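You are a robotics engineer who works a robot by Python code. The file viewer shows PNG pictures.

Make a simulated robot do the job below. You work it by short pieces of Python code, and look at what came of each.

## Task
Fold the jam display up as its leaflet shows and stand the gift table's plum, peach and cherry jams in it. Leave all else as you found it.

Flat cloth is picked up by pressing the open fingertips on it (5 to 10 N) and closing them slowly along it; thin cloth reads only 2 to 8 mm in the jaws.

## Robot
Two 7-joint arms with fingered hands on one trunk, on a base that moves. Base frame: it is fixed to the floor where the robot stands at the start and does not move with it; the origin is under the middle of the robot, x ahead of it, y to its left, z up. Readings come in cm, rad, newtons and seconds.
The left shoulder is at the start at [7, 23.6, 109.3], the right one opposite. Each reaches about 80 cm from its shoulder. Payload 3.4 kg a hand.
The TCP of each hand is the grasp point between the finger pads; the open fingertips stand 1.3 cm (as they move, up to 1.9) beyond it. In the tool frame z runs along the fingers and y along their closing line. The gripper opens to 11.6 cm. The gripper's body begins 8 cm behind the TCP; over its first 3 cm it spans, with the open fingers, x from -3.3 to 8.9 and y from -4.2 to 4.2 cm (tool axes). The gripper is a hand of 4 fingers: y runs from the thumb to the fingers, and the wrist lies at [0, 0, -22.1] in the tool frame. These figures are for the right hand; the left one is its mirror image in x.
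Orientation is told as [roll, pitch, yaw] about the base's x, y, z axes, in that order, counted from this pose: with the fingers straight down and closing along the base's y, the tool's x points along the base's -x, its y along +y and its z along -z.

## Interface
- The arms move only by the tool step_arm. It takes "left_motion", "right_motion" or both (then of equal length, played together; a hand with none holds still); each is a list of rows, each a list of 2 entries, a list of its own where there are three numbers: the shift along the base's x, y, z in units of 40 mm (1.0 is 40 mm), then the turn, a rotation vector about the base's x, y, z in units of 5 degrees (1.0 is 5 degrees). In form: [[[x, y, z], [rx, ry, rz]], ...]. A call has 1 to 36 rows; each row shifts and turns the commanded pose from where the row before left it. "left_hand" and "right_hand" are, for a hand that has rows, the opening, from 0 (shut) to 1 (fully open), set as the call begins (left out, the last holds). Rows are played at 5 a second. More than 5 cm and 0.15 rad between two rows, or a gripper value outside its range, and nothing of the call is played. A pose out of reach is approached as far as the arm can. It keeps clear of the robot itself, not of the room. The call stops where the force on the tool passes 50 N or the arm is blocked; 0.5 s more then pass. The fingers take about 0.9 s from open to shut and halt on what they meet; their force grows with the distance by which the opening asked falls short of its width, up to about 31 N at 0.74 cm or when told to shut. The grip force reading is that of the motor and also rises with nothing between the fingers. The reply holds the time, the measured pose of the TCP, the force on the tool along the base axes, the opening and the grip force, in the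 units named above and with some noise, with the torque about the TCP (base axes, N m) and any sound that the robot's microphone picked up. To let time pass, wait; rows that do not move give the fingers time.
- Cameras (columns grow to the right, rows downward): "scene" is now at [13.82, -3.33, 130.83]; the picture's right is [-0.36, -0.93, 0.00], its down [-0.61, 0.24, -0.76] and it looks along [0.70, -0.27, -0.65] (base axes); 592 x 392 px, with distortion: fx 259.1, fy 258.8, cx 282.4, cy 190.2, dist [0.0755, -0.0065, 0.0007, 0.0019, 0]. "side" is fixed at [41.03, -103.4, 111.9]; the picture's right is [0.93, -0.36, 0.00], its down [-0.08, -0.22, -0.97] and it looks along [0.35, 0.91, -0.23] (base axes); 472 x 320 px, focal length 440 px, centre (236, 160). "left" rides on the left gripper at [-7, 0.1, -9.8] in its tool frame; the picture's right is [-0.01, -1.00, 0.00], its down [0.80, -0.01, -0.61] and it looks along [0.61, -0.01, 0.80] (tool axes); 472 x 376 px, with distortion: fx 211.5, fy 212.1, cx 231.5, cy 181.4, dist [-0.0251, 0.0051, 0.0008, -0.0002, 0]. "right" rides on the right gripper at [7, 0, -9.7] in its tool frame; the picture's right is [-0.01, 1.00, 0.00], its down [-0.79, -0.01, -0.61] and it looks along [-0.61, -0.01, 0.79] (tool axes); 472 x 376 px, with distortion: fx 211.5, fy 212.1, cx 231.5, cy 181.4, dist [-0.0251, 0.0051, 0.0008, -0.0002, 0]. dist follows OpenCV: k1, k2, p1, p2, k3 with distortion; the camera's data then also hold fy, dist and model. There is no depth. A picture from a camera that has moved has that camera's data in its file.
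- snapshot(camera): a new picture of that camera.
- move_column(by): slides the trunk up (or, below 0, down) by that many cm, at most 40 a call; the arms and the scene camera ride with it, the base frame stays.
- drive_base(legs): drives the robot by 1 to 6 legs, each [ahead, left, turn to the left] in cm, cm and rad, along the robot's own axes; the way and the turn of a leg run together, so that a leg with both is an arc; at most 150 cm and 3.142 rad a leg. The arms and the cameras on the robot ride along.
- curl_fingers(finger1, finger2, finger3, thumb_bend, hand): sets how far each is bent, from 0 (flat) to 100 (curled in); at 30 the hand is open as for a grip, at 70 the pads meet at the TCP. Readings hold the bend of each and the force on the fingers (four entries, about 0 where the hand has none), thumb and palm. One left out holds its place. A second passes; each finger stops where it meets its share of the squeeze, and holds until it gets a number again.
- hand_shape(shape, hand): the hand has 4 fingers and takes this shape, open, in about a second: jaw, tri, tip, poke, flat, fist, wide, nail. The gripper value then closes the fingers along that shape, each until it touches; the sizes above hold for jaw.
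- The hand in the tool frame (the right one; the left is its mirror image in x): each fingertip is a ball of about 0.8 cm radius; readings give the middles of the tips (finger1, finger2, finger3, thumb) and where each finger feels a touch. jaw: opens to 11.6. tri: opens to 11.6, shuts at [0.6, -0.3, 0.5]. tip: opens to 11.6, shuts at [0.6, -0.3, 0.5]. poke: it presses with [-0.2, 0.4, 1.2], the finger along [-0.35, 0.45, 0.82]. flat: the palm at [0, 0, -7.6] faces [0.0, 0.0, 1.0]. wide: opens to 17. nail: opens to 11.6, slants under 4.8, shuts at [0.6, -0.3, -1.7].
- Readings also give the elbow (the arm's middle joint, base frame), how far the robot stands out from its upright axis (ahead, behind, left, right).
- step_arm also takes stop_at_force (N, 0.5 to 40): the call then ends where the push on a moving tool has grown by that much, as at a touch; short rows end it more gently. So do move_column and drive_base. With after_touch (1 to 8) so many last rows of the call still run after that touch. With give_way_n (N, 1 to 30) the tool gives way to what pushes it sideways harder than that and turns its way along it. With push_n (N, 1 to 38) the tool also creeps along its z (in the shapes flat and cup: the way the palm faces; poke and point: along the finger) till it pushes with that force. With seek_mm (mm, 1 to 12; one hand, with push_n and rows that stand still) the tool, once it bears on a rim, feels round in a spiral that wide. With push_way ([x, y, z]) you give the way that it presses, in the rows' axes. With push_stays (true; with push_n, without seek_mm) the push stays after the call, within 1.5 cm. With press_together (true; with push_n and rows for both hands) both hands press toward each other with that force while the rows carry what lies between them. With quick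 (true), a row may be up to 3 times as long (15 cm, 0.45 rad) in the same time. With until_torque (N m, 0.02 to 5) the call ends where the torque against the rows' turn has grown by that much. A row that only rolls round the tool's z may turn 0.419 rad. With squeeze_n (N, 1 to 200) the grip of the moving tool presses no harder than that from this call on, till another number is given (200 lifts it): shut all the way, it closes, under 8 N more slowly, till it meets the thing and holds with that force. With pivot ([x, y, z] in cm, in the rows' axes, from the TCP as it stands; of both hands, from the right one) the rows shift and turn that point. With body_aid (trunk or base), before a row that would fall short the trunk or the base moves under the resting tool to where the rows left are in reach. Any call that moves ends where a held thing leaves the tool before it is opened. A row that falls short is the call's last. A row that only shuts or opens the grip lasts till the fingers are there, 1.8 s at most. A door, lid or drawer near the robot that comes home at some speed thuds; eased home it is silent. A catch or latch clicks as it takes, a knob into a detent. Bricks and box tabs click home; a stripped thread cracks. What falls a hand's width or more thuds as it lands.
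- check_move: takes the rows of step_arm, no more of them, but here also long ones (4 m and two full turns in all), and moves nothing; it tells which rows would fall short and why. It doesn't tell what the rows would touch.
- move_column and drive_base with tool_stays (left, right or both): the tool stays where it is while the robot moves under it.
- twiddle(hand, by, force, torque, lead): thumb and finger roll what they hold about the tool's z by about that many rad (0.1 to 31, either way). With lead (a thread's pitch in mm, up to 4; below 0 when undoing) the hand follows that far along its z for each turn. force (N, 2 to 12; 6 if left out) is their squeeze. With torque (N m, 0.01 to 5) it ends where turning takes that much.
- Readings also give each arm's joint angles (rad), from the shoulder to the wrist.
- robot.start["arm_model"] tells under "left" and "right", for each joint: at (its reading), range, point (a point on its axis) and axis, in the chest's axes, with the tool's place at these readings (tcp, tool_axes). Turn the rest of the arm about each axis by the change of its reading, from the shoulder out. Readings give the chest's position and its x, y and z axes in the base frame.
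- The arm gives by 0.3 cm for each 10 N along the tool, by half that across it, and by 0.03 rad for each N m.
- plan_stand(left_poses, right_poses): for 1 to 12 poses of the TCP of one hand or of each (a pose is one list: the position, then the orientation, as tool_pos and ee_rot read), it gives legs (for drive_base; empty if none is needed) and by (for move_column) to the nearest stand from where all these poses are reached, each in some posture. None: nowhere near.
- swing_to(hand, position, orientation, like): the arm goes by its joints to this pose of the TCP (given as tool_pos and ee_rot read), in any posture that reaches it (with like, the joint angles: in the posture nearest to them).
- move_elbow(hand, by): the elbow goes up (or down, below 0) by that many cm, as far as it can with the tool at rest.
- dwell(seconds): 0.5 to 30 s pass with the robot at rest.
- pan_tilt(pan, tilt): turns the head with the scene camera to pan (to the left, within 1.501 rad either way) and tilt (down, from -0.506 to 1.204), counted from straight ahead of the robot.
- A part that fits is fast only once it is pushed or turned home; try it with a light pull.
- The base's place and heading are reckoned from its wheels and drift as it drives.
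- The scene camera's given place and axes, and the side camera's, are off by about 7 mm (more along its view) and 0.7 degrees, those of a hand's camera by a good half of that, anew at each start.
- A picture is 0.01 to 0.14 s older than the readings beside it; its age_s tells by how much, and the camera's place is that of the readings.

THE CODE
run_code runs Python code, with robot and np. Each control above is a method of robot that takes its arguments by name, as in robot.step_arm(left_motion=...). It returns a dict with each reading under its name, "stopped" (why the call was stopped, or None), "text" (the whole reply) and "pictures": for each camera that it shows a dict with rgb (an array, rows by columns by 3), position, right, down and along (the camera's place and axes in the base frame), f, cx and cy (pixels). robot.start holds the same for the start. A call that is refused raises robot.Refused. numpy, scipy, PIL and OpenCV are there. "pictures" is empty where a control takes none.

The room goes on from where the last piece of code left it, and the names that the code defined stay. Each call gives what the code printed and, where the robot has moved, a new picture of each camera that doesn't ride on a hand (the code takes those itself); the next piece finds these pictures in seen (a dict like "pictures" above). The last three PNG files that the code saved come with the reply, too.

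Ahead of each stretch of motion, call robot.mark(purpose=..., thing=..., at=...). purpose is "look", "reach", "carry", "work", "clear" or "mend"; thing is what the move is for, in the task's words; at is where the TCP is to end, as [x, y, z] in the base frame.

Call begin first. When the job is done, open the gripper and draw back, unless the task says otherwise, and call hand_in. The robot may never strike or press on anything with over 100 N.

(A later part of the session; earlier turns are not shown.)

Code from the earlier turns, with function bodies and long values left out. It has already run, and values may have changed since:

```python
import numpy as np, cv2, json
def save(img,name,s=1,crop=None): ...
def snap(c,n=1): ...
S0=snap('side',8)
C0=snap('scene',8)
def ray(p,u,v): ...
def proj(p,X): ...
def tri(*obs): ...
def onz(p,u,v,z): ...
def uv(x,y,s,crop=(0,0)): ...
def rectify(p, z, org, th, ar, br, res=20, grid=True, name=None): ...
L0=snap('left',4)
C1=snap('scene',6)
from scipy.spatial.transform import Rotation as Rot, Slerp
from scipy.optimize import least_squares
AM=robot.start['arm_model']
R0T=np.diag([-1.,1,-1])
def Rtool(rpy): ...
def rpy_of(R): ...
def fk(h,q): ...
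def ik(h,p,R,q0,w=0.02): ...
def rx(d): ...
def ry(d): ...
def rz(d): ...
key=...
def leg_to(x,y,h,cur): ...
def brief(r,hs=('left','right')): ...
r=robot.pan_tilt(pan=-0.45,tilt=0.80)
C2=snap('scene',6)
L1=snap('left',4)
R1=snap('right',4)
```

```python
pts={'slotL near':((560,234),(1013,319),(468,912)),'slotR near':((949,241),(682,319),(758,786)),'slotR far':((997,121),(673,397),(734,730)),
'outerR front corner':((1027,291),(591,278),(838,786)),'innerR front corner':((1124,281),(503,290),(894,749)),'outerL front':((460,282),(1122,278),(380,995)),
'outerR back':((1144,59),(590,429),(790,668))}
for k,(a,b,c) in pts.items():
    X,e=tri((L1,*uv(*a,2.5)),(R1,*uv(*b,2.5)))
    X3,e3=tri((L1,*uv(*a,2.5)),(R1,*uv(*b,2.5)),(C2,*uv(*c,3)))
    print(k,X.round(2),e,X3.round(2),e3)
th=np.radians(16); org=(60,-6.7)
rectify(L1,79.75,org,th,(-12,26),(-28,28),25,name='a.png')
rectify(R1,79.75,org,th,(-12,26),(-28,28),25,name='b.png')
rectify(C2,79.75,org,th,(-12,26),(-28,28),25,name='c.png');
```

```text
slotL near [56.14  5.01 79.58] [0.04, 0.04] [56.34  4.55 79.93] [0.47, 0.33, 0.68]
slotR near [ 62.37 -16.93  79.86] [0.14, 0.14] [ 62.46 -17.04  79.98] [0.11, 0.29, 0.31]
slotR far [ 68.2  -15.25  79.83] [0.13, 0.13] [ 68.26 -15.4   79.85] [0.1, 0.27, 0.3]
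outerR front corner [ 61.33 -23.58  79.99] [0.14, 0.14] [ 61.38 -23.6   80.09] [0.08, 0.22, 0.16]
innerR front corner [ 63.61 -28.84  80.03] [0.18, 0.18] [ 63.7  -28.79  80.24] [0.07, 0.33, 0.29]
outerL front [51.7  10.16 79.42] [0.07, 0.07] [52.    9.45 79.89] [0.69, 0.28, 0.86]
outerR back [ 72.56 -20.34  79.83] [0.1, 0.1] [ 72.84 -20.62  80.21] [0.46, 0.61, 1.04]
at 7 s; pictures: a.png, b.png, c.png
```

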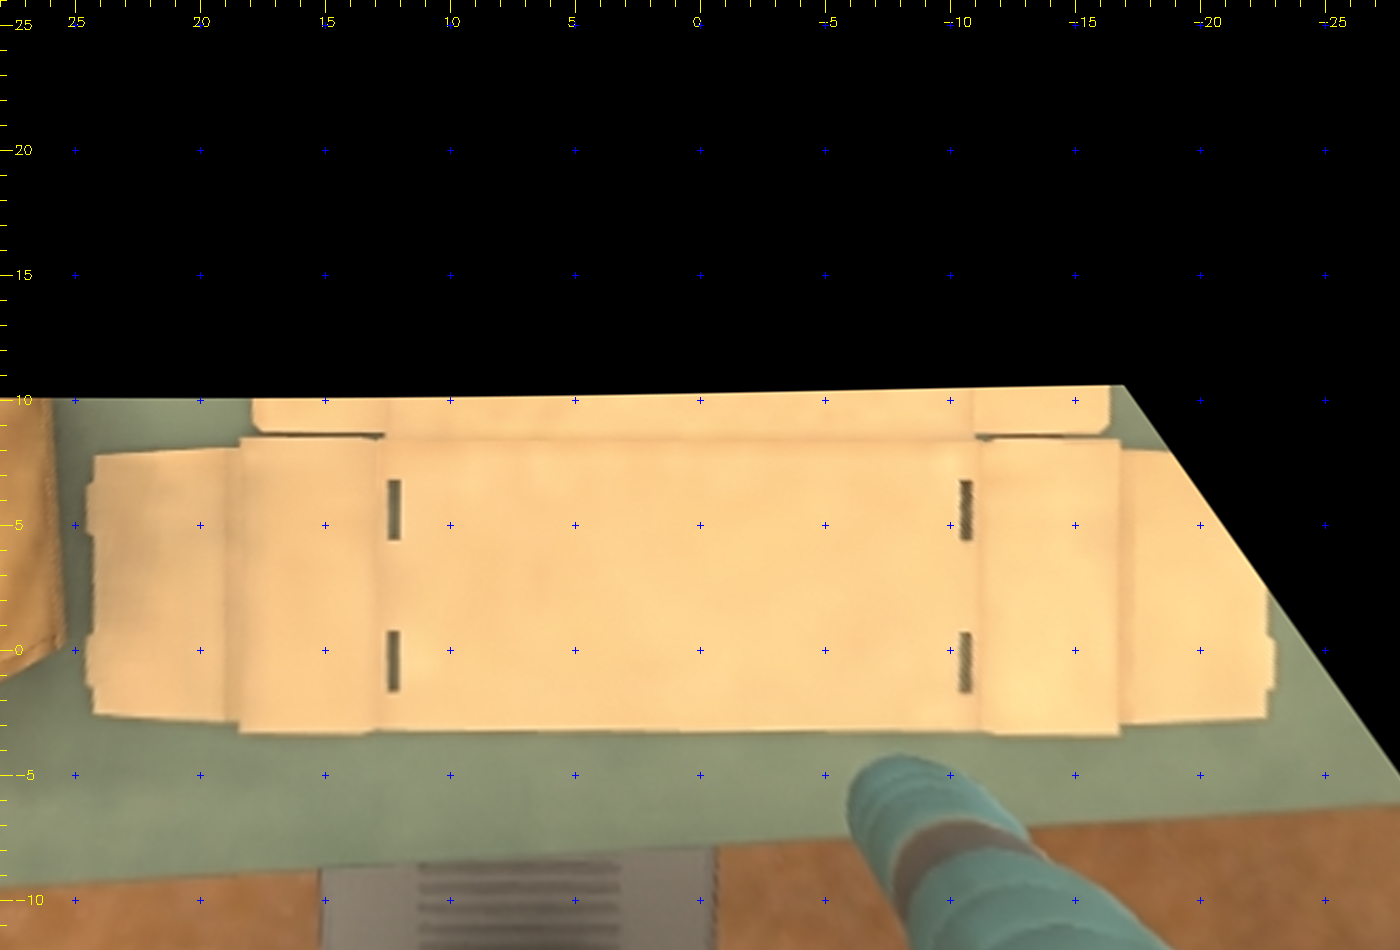

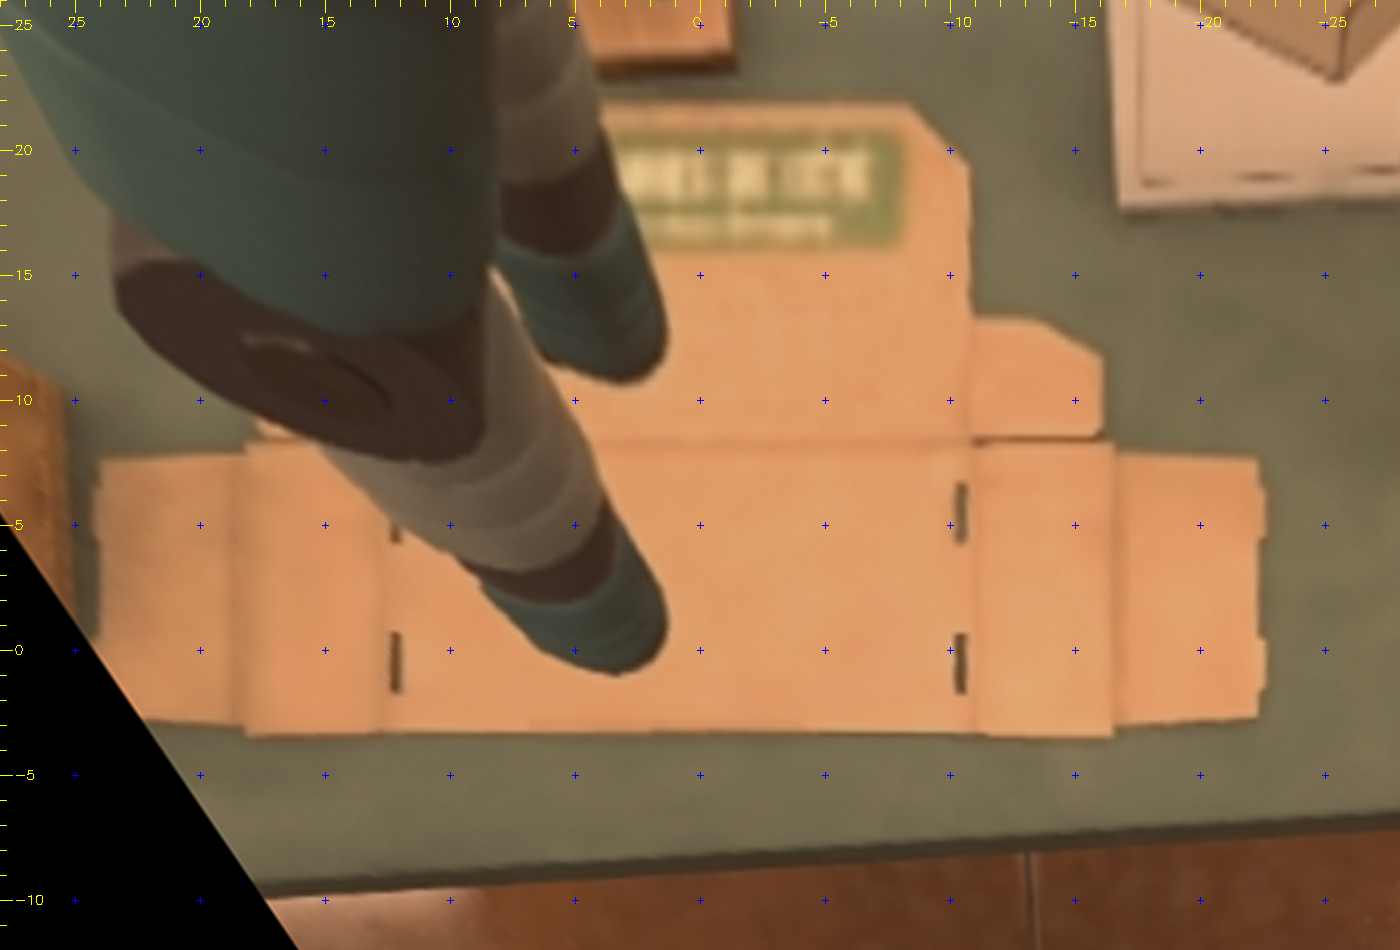

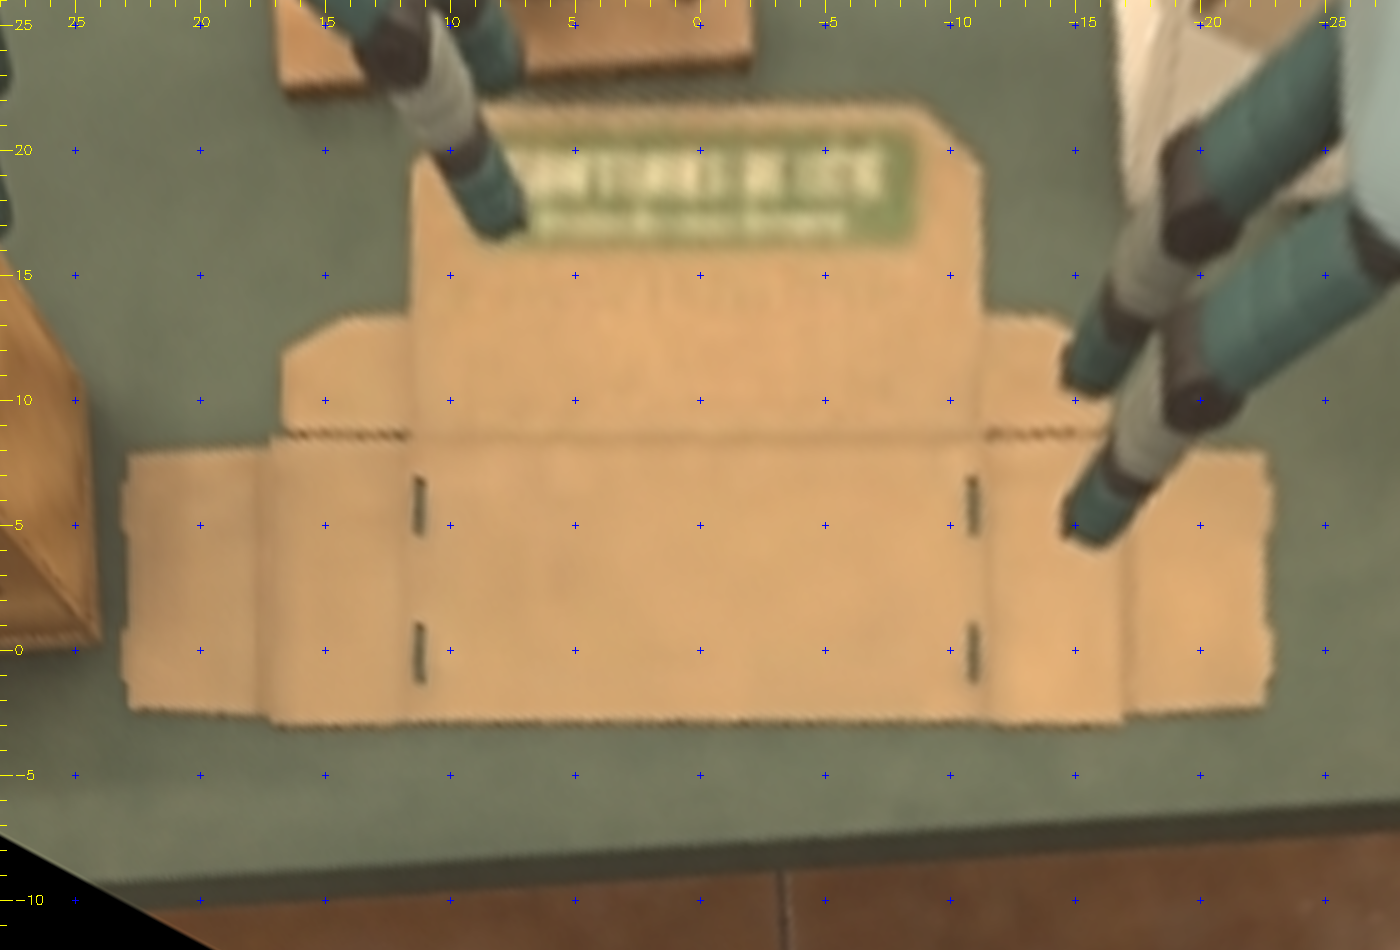

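```python
TH=np.radians(16); ORG=np.array([60,-6.7,0.]); RB=rz(16)
def W(p): return ORG+RB@np.array(p,float)
def B(p): return RB.T@(np.array(p,float)-ORG)
def show(k,*o):
    X,e=tri(*o); print(k,B(X).round(1),e); return B(X)
show('leaf TL',(S0,*uv(952,243,3)),(C0,*uv(644,231,3)))
show('leaf BL',(S0,*uv(1318,655,8,(105,120))),(C0,*uv(752,514,3)))
print(B(onz(R1,*uv(587,519,2.5),80)),B(onz(C2,*uv(1082,483,3),80)),B(onz(S0,*uv(1387,808,3),80)))
show('coffret top front right',(S0,*uv(357,368,3)),(C2,*uv(97,905,3)),(L1,*uv(168,314,2.5)))
show('coffret top back right',(S0,*uv(459,352,3)),(C2,*uv(110,757,3)))
print('jar1 base front',B(onz(S0,*uv(932,719,3),80)),B(onz(R1,*uv(362,439,2.5),80)))
print('jar2 base',B(onz(C2,*uv(1272,552,3),80)))
print('table corner',B(onz(C0,*uv(1287,390,3),80)))
print('jar3 lid',B(onz(C0,*uv(1184,362,3),88)))
save(C2['rgb'],'a.png',8,(280,120,460,230))
```

```text
leaf TL [ 32.6 -16.8 105.8] [0.41, 0.41]
leaf BL [ 17.9 -17.4  79.7] [0.26, 0.26]
[ 17.60115969 -16.74600207  80.        ] [ 19.55103573 -58.62681499  80.        ] [ 20.11945618 -59.64539807  80.        ]
coffret top front right [ 1.1 24.7 94.6] [0.19, 0.4, 0.56]
coffret top back right [11.1 24.8 94.8] [0.21, 0.21]
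jar1 base front [  9.84844498 -37.76243328  80.        ] [  8.87204189 -34.27375232  80.        ]
jar2 base [  1.88573209 -69.02421948  80.        ]
table corner [ -2.60147891 -87.86327287  80.        ]
jar3 lid [  2.07188286 -68.87204935  88.        ]
at 7 s; pictures: a.png
```

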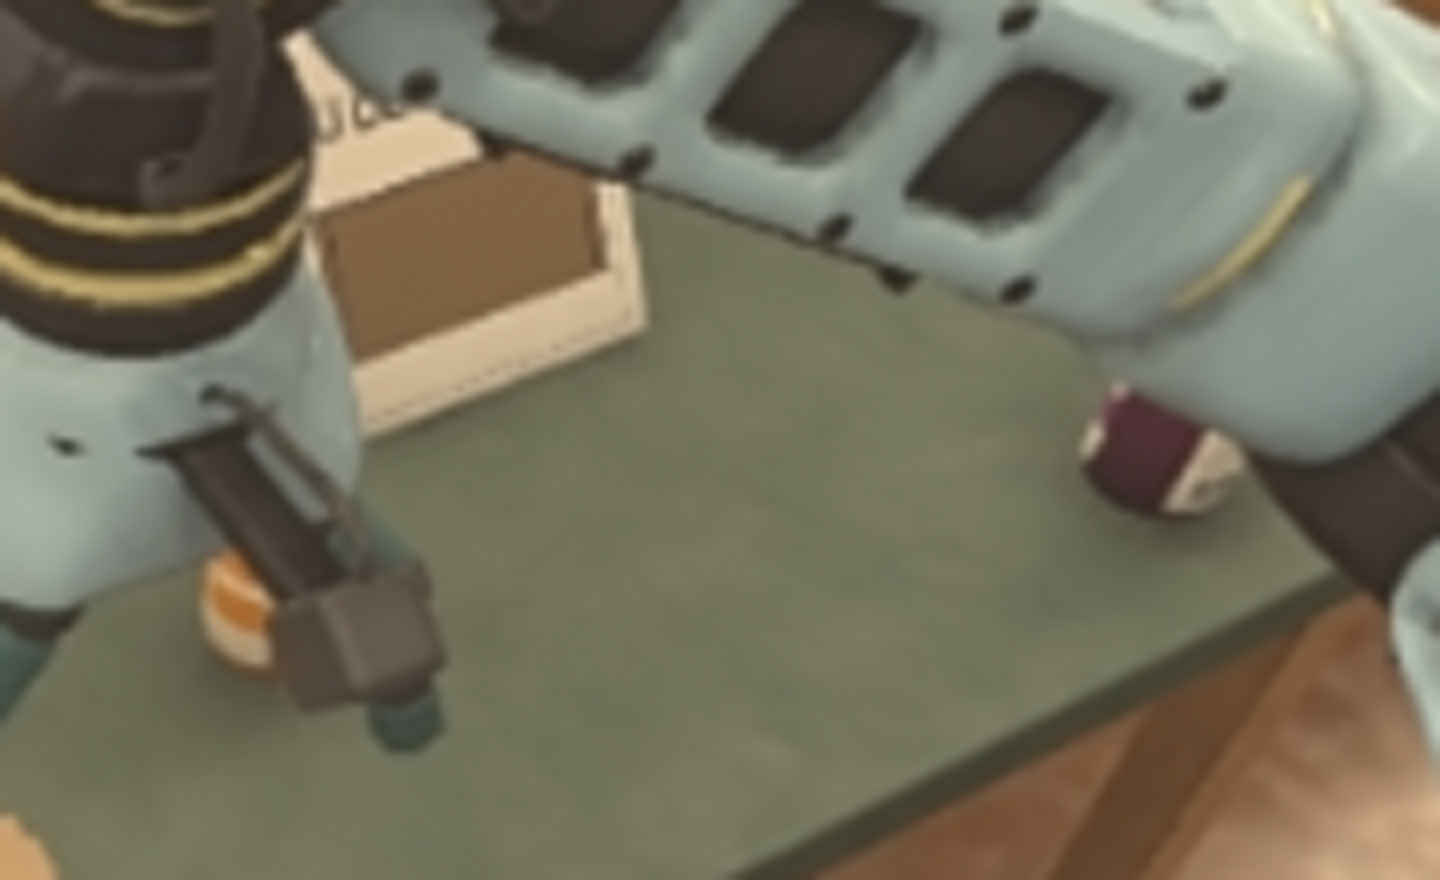

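```python
ST={'r':r}
def pose(h,r=None):
    r=r or ST['r']
    return B(r[h+'_tool_pos']), RB.T@Rtool(r[h+'_ee_rot'])
def mkrows(poses):
    rows=[]
    for (p0,R0),(p1,R1) in zip(poses[:-1],poses[1:]):
        d=RB@(np.array(p1)-np.array(p0))/4.0
        w=RB@Rot.from_matrix(R1@R0.T).as_rotvec()/np.radians(5)
        rows.append([[float(x) for x in d],[float(x) for x in w]])
    return rows
def resample(wps,n=None,v=3.0,wv=6.5,ease=True,smooth=0):
    # wps: list of (p,R); even pace along the chain, eased at both ends
    L=[max(np.linalg.norm(np.array(b[0],float)-np.array(a[0],float))/v,np.degrees(Rot.from_matrix(b[1]@a[1].T).magnitude())/wv,1e-6) for a,b in zip(wps[:-1],wps[1:])]
    s=np.r_[0,np.cumsum(L)]
    if n is None: n=int(np.ceil(s[-1]))+(2 if ease and s[-1]>2 else 0)
    n=max(n,1)
    wts=np.ones(n)
    if ease and n>=4: wts[0]=wts[-1]=0.4; wts[1]=wts[-2]=0.8
    t=np.r_[0,np.cumsum(wts)]/wts.sum()*s[-1]; t[-1]=s[-1]
    Pp=np.array([w[0] for w in wps],float)
    ps=np.stack([np.interp(t,s,Pp[:,i]) for i in range(3)],1)
    for _ in range(smooth): ps[1:-1]=0.25*ps[:-2]+0.5*ps[1:-1]+0.25*ps[2:]
    Rs=Slerp(s,Rot.from_matrix([w[1] for w in wps]))(t).as_matrix()
    return list(zip(ps,Rs))
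def plan(left=None,right=None,start=None,**k):
    ch={h:[(start or {}).get(h) or pose(h)]+list(w) for h,w in (('left',left),('right',right)) if w is not None}
    if 'n' not in k: k['n']=max(len(resample(c,**k))-1 for c in ch.values())
    return {h+'_motion':mkrows(resample(c,**k)) for h,c in ch.items()}
def step(**k):
    r=robot.step_arm(**k); ST['r']=r; return r
def rep(r=None,hs=('left','right')):
    r=r or ST['r']
    print('t',r['t'],'stopped',r['stopped'],'chest z',r['chest position'][2])
    for h in hs:
        p,R=pose(h,r)
        print(h,p.round(2),'z',R[:,2].round(2),'y',R[:,1].round(2),'F',(RB.T@np.array(r[h+'_ft_force'])).round(1),'w',r[h+'_width'],'ff',r[h+'_finger forces'],'q',np.round(r[h+'_joint angles'],2),'elb',B(r[h+'_elbow']).round(0))
    known=set(robot.start.keys())
    for k in r:
        if k not in known: print('  ',k,':',r[k])
def tips(h,r=None):
    r=r or ST['r'];p,R=pose(h,r)
    return np.array([p+R@np.array(t) for t in r[h+'_fingertips']])
def mark(purpose,thing,p): robot.mark(purpose=purpose,thing=thing,at=[round(float(x),1) for x in W(p)])
def at_tool(pt,R,off): return np.array(pt,float)-R@np.array(off,float)
RLH=ry(-55)@R0T
RRS=rz(-25)@rx(45)@R0T
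pL=np.array([2.5,3.5,84.8])
pR=at_tool([15.0,-13.0,83.6],RRS,[1.9,-6.6,0.5])
print(pL,pR)
m=plan(left=[(pL,RLH)],right=[(pR,RRS)],v=2.8)
print(len(m['left_motion']))
print(robot.check_move(**m)['text'])
```

```text
[ 2.5  3.5 84.8] [18.54488585 -9.89375077 88.62045815]
14
every row is in reach
left fingertips at the last pose, as now bent (base frame): [[60.9, 4.2, 86.1], [58.8, 3.6, 83.0], [62.5, -9.1, 83.0], [64.6, -8.5, 86.1]]
right fingertips at the last pose, as now bent (base frame): [[79.3, -5.8, 93.0], [83.1, -6.4, 93.0], [81.6, -15.6, 83.6], [77.9, -15.0, 83.6]]
at 7 s; pictures: scene, side
```

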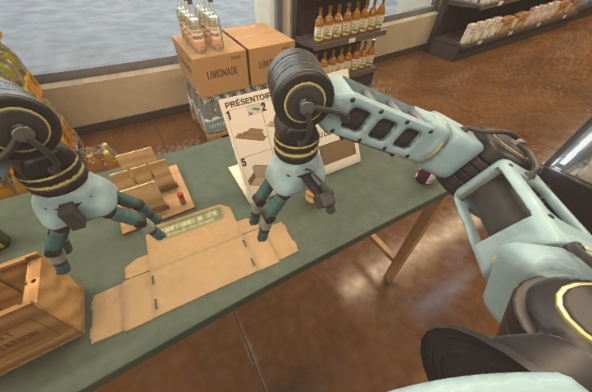

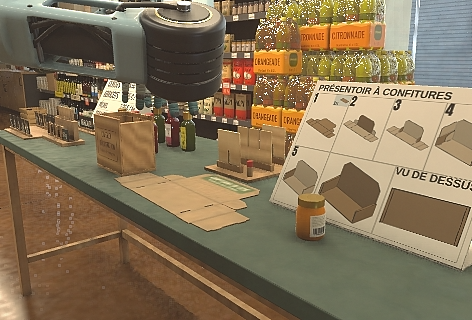

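```python
mark("reach","jam display",pR)
r=step(**m,left_hand=0.6,right_hand=1.0)
r=robot.pan_tilt(pan=-0.08,tilt=0.92); ST['r']=r
rep(); print(tips('left').round(2),tips('right').round(2)); print(r['left_fingertips'],r['left_bend'])
C3=snap('scene',4);L2=snap('left',4);R2=snap('right',4)
save(C3['rgb'],'a.png',3);save(L2['rgb'],'b.png',2.5);save(R2['rgb'],'c.png',2.5)
```

```text
t 12.0 stopped None chest z 117.32
left [ 2.35  3.5  84.64] z [ 0.82 -0.   -0.58] y [0. 1. 0.] F [-0.2  0.1 -0.1] w 7.05 ff [0.0, 0.0, 0.0, 0.0, 0.0, 0.0] q [ 1.49  0.29 -2.17  2.01 -2.86  1.48  0.57] elb [-11.  29. 113.]
right [18.54 -9.81 88.51] z [ 0.3   0.64 -0.71] y [0.3  0.64 0.71] F [1.1 0.6 0.7] w 11.58 ff [0.0, 0.0, 0.0, 0.0, 0.0, 0.0] q [ 0.98  0.53 -0.95  1.16 -1.6   1.01  2.32] elb [-17. -35. 105.]
[[ 3.87  7.69 85.94]
 [ 1.68  7.77 82.83]
 [ 1.67 -0.74 82.78]
 [ 3.74 -0.79 85.92]] [[ 18.91  -4.43  92.79]
 [ 22.41  -6.07  92.83]
 [ 18.48 -14.62  83.48]
 [ 14.94 -12.98  83.51]]
[[-1.92, 4.2, 0.49], [1.88, 4.27, 0.49], [1.9, -4.24, 0.51], [-1.86, -4.28, 0.4]] [46.0, 46.0, 47.0, 45.0]
at 12 s; pictures: scene, side, a.png, b.png, c.png
```

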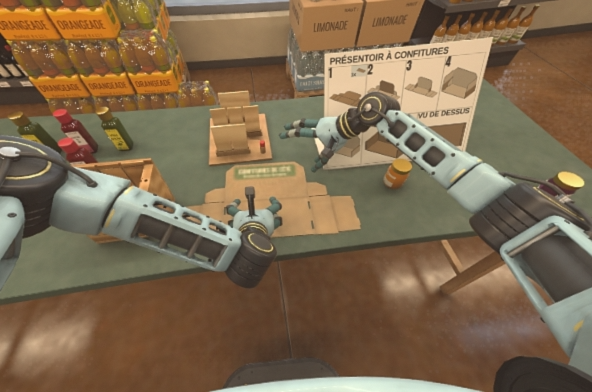

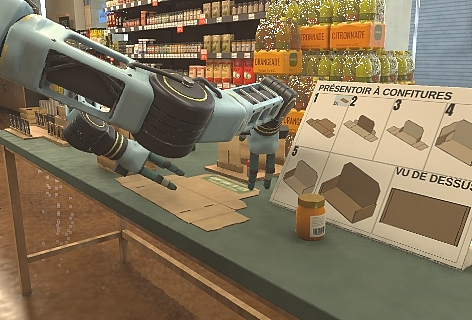

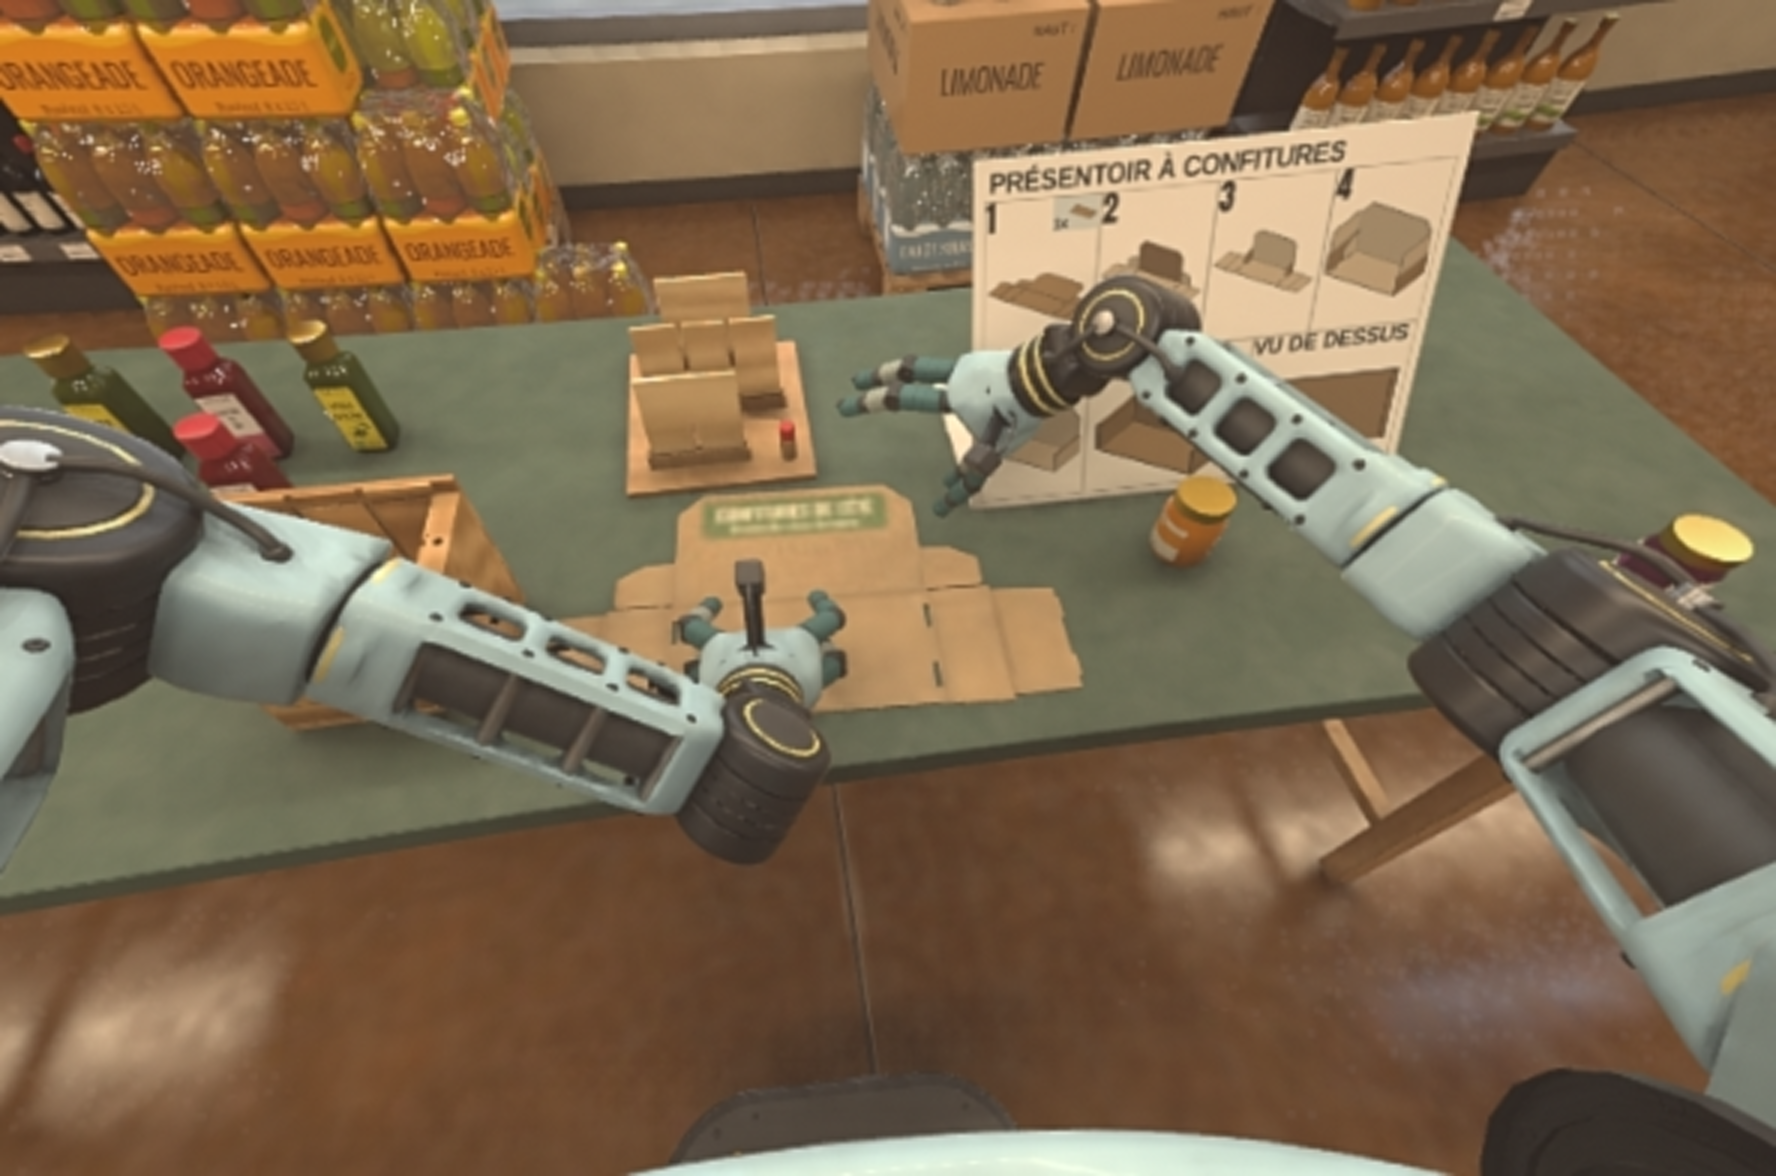

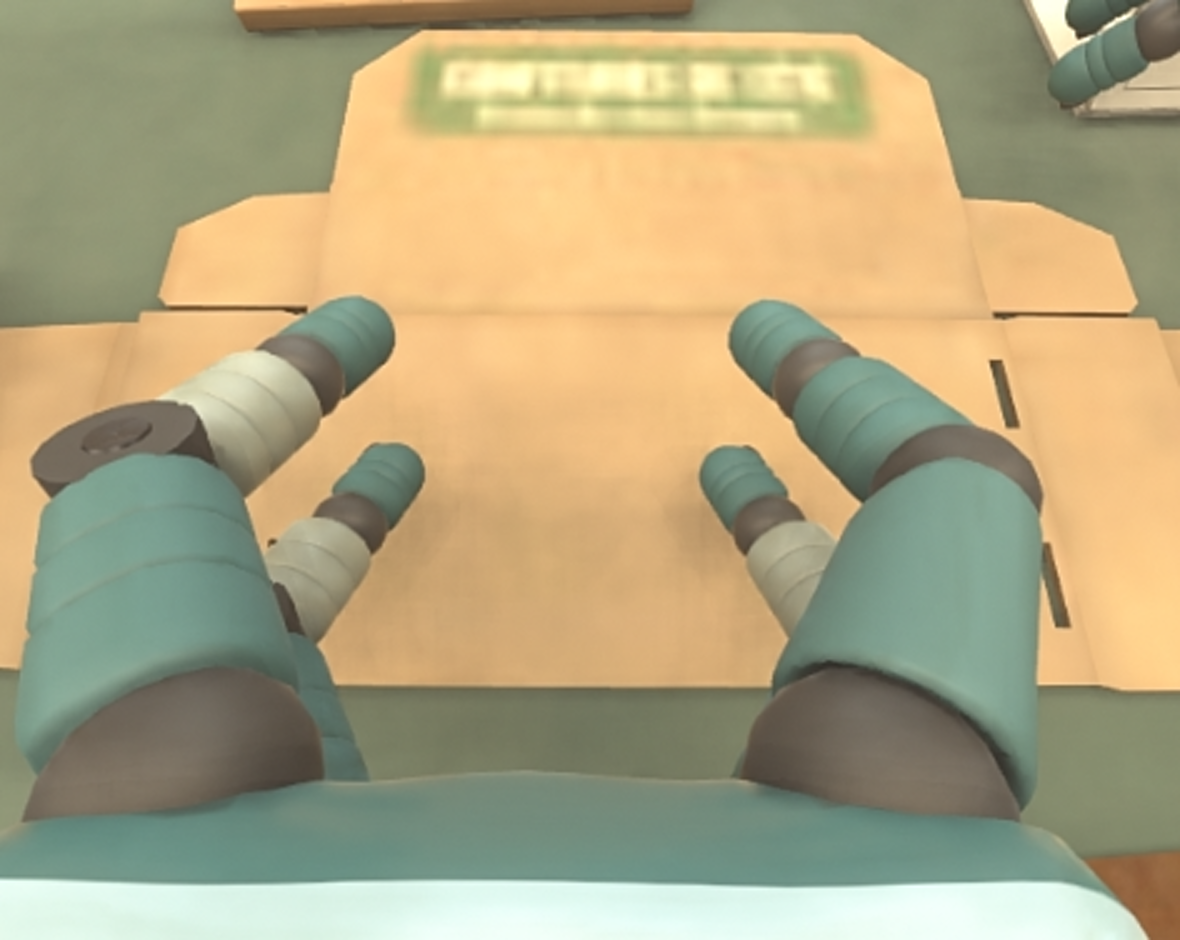

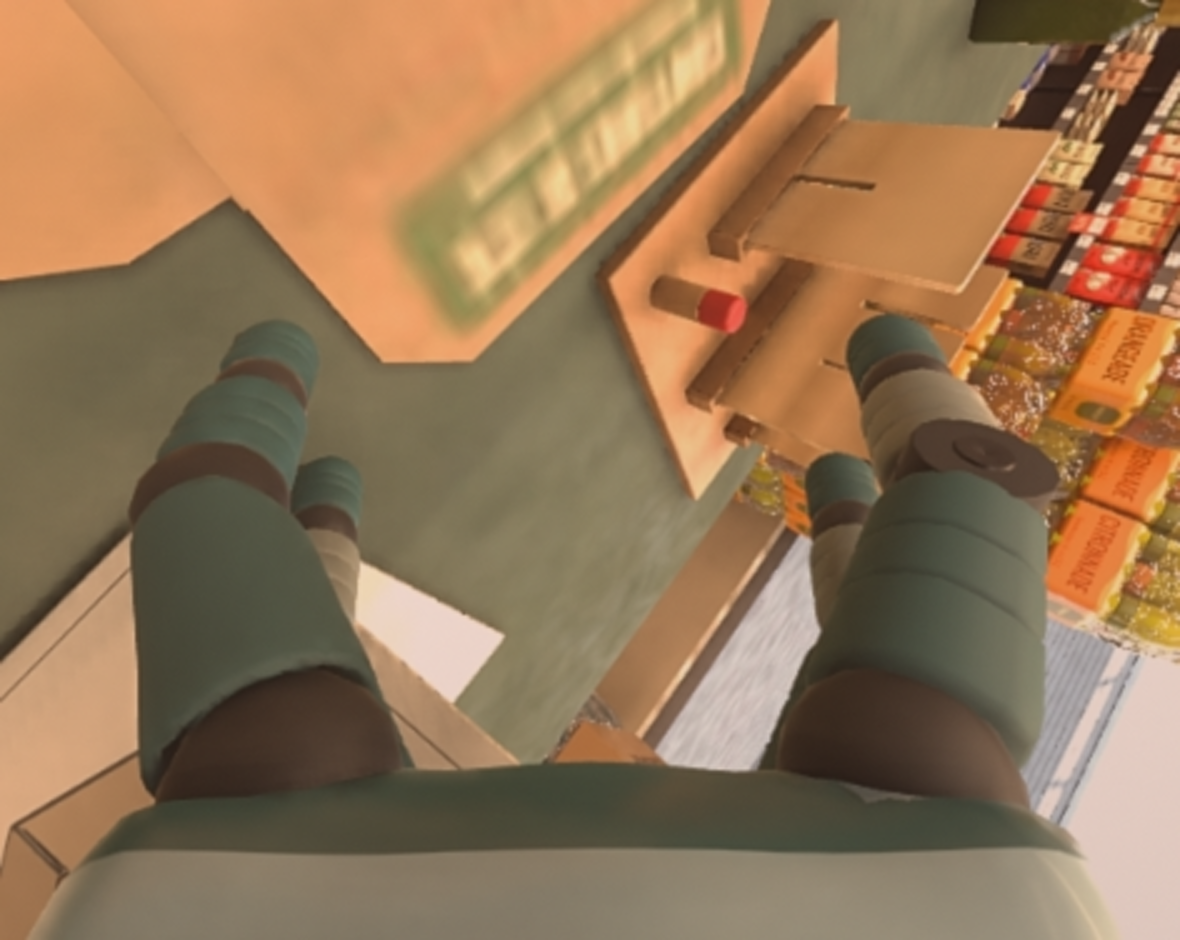

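```python
Z=[[0,0,0],[0,0,0]]
mark("work","jam display",[2.4,3.5,82.8])
r=step(left_motion=[[[0,0,-0.15],[0,0,0]]]+[Z]*9,push_n=8,push_way=[0,0,-1],push_stays=True)
rep(hs=('left',)); print(tips('left').round(2))
mark("reach","jam display",[18.5,-9.8,86.1])
r=step(right_motion=[[[0,0,-0.12],[0,0,0]]]*3+[[[0,0,-0.05],[0,0,0]]]*10,stop_at_force=2.0)
rep(); print(tips('right').round(2))
R3=snap('right',4); L3=snap('left',4)
save(R3['rgb'],'a.png',2.5);save(L3['rgb'],'b.png',2.5)
rectify(R3,80.2,org,th,(5,26),(-22,2),40,name='c.png');
```

```text
t 14.2 stopped None chest z 117.27
left [ 2.54  3.63 83.04] z [ 0.82 -0.   -0.57] y [0. 1. 0.] F [ 0.2 -0.3  7.3] w 7.02 ff [0.0, 3.8, 4.5, 0.0, 0.0, 0.0] q [ 1.48  0.26 -2.22  1.96 -2.88  1.45  0.62] elb [-11.  29. 113.]
   left_mean force : [0.29, 0.1, 3.67]
   left_still pressing with : 8
   left_touch : [None, [2.25, 4.72, 1.3], [2.24, -4.7, 1.36], None]
   right_mean force : [0.13, 0.2, -0.13]
   left joints allow a turn about the tool's z of : [4.014, -2.269]
[[ 4.05  7.83 84.34]
 [ 1.88  7.9  81.22]
 [ 1.86 -0.61 81.19]
 [ 3.92 -0.65 84.33]]
t 17.0 stopped stopped in row 11 (right hand): the force on the tool changed by as much as was asked; the commanded pose now lies on the row's line, as far along as the tool got chest z 117.52
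left [ 2.51  3.61 83.04] z [ 0.82 -0.   -0.57] y [ 0.  1. -0.] F [1.3 0.7 9.6] w 7.05 ff [0.0, 3.5, 5.6, 0.0, 0.1, 0.0] q [ 1.49  0.23 -2.24  1.95 -2.87  1.45  0.65] elb [-11.  28. 114.]
right [18.47 -9.78 85.99] z [ 0.3   0.64 -0.71] y [0.3  0.64 0.71] F [ 0.4  1.7 -0.1] w 11.58 ff [0.0, 0.0, 0.1, 0.0, 0.0, 0.0] q [ 0.95  0.5  -0.96  1.09 -1.59  0.98  2.25] elb [-17. -34. 104.]
   left_still pressing with : 8
   left_touch : [None, [2.27, 4.73, 1.41], [2.3, -4.62, 1.23], None]
   right joints allow a turn about the tool's z of : [0.698, -5.236]
   stopped in row 11 (right hand) : the force on the tool changed by as much as was asked; the commanded pose now lies on the row's line, as far along as the tool got
[[ 18.83  -4.4   90.27]
 [ 22.34  -6.04  90.31]
 [ 18.41 -14.59  80.96]
 [ 14.87 -12.95  80.99]]
at 17 s; pictures: scene, side, a.png, b.png, c.png
```

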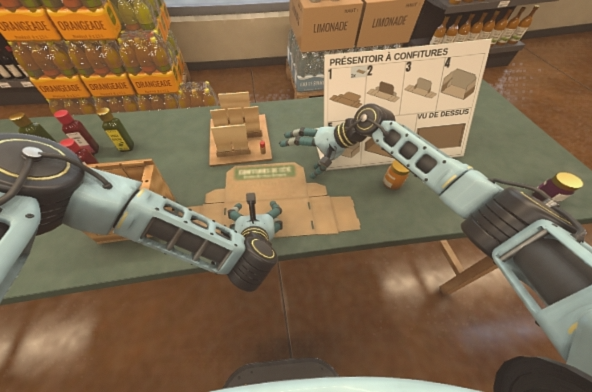

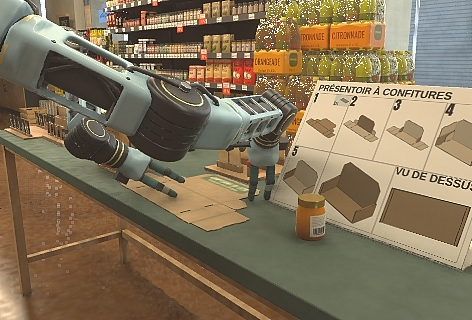

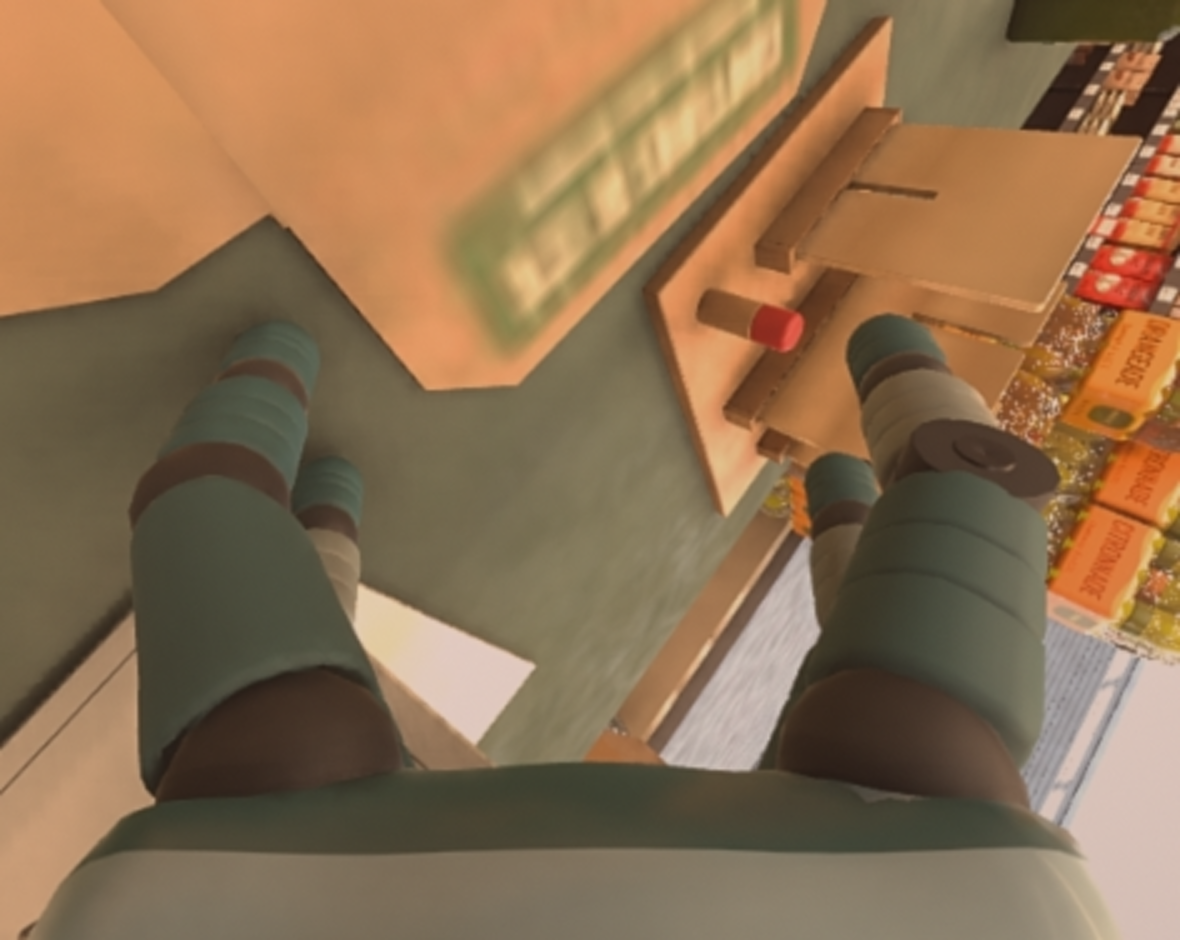

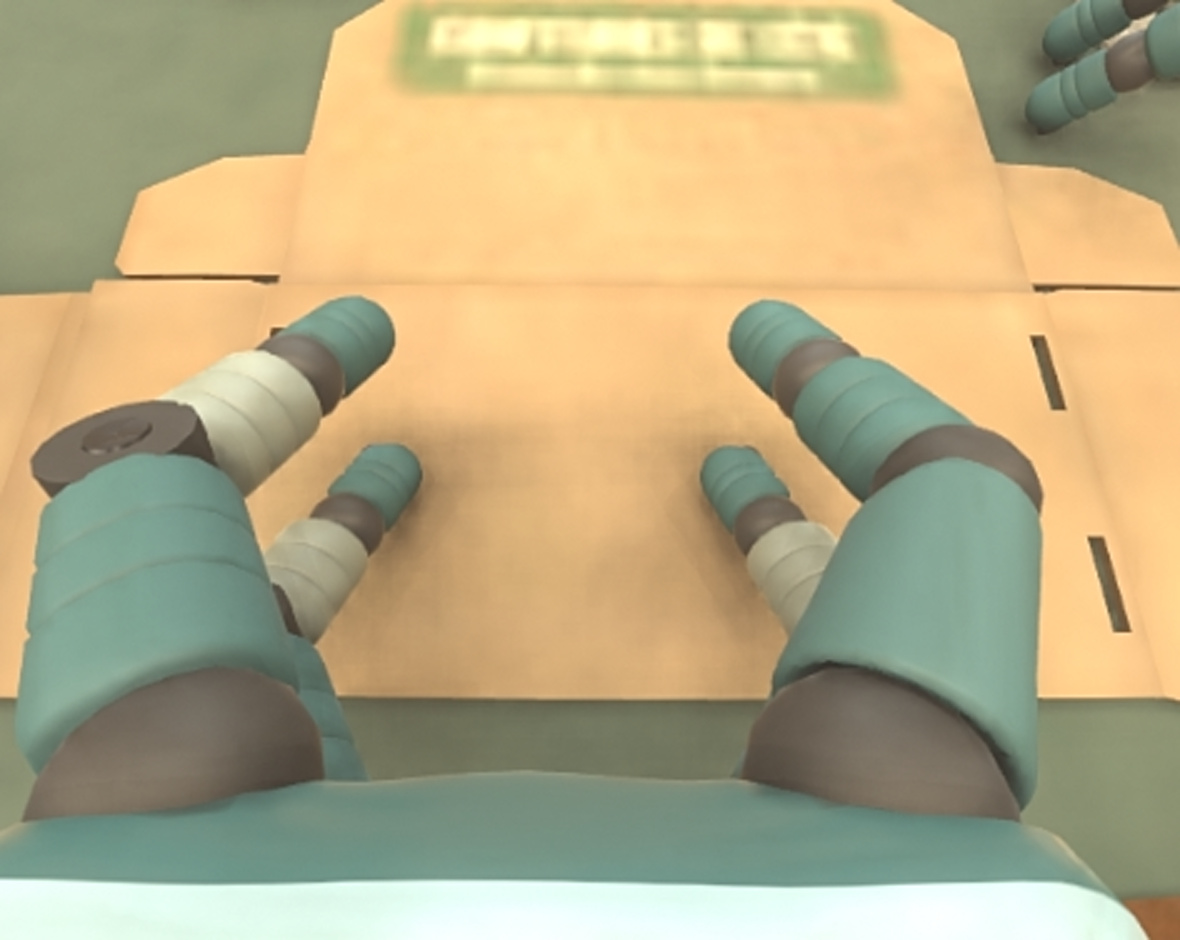

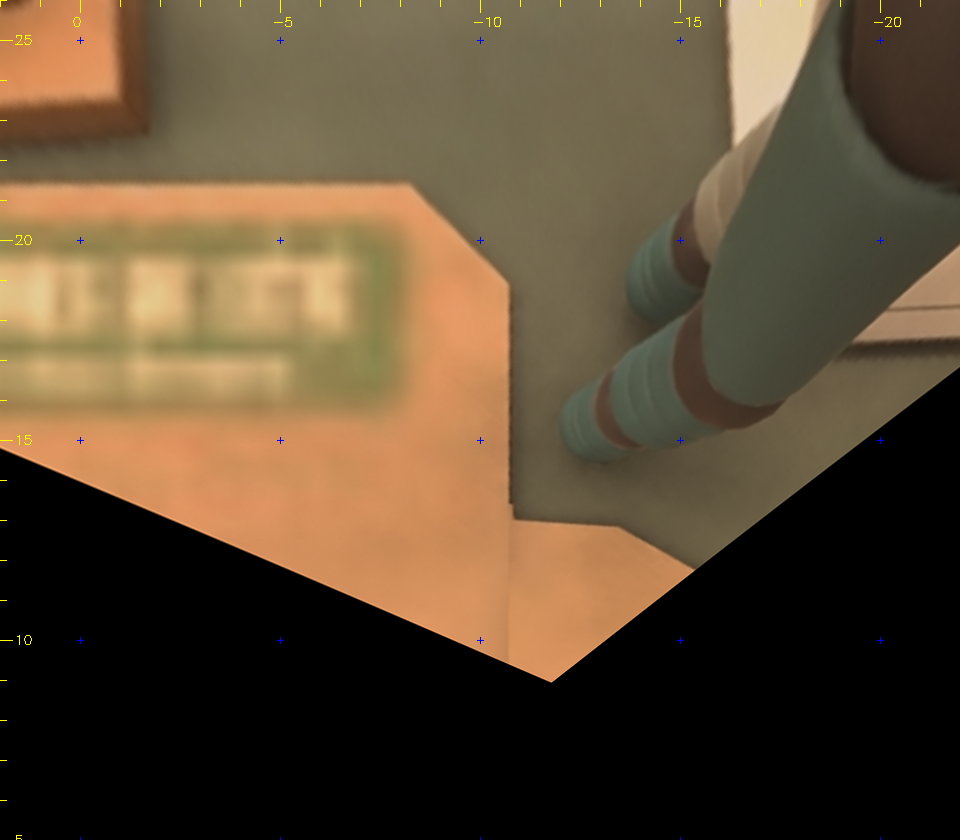

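```python
L3=snap('left',12);S3=snap('side',8)
save(L3['rgb'],'a.png',16,(395,0,472,70))
save(L3['rgb'],'b.png',10,(265,110,365,230))
save(S3['rgb'],'c.png',14,(225,140,300,215))
print(L3['position'],B(L3['position']))
for t in tips('right'): print(((proj(L3,W(t))[0]-[395,0]+0.5)*16).round(0))
```

```text
[57.39 -3.61 94.28] [-1.6571736   3.68971214 94.28      ]
[   30. -3052.]
[  302. -3553.]
[551. 308.]
[455. 757.]
at 17 s; pictures: a.png, b.png, c.png
```

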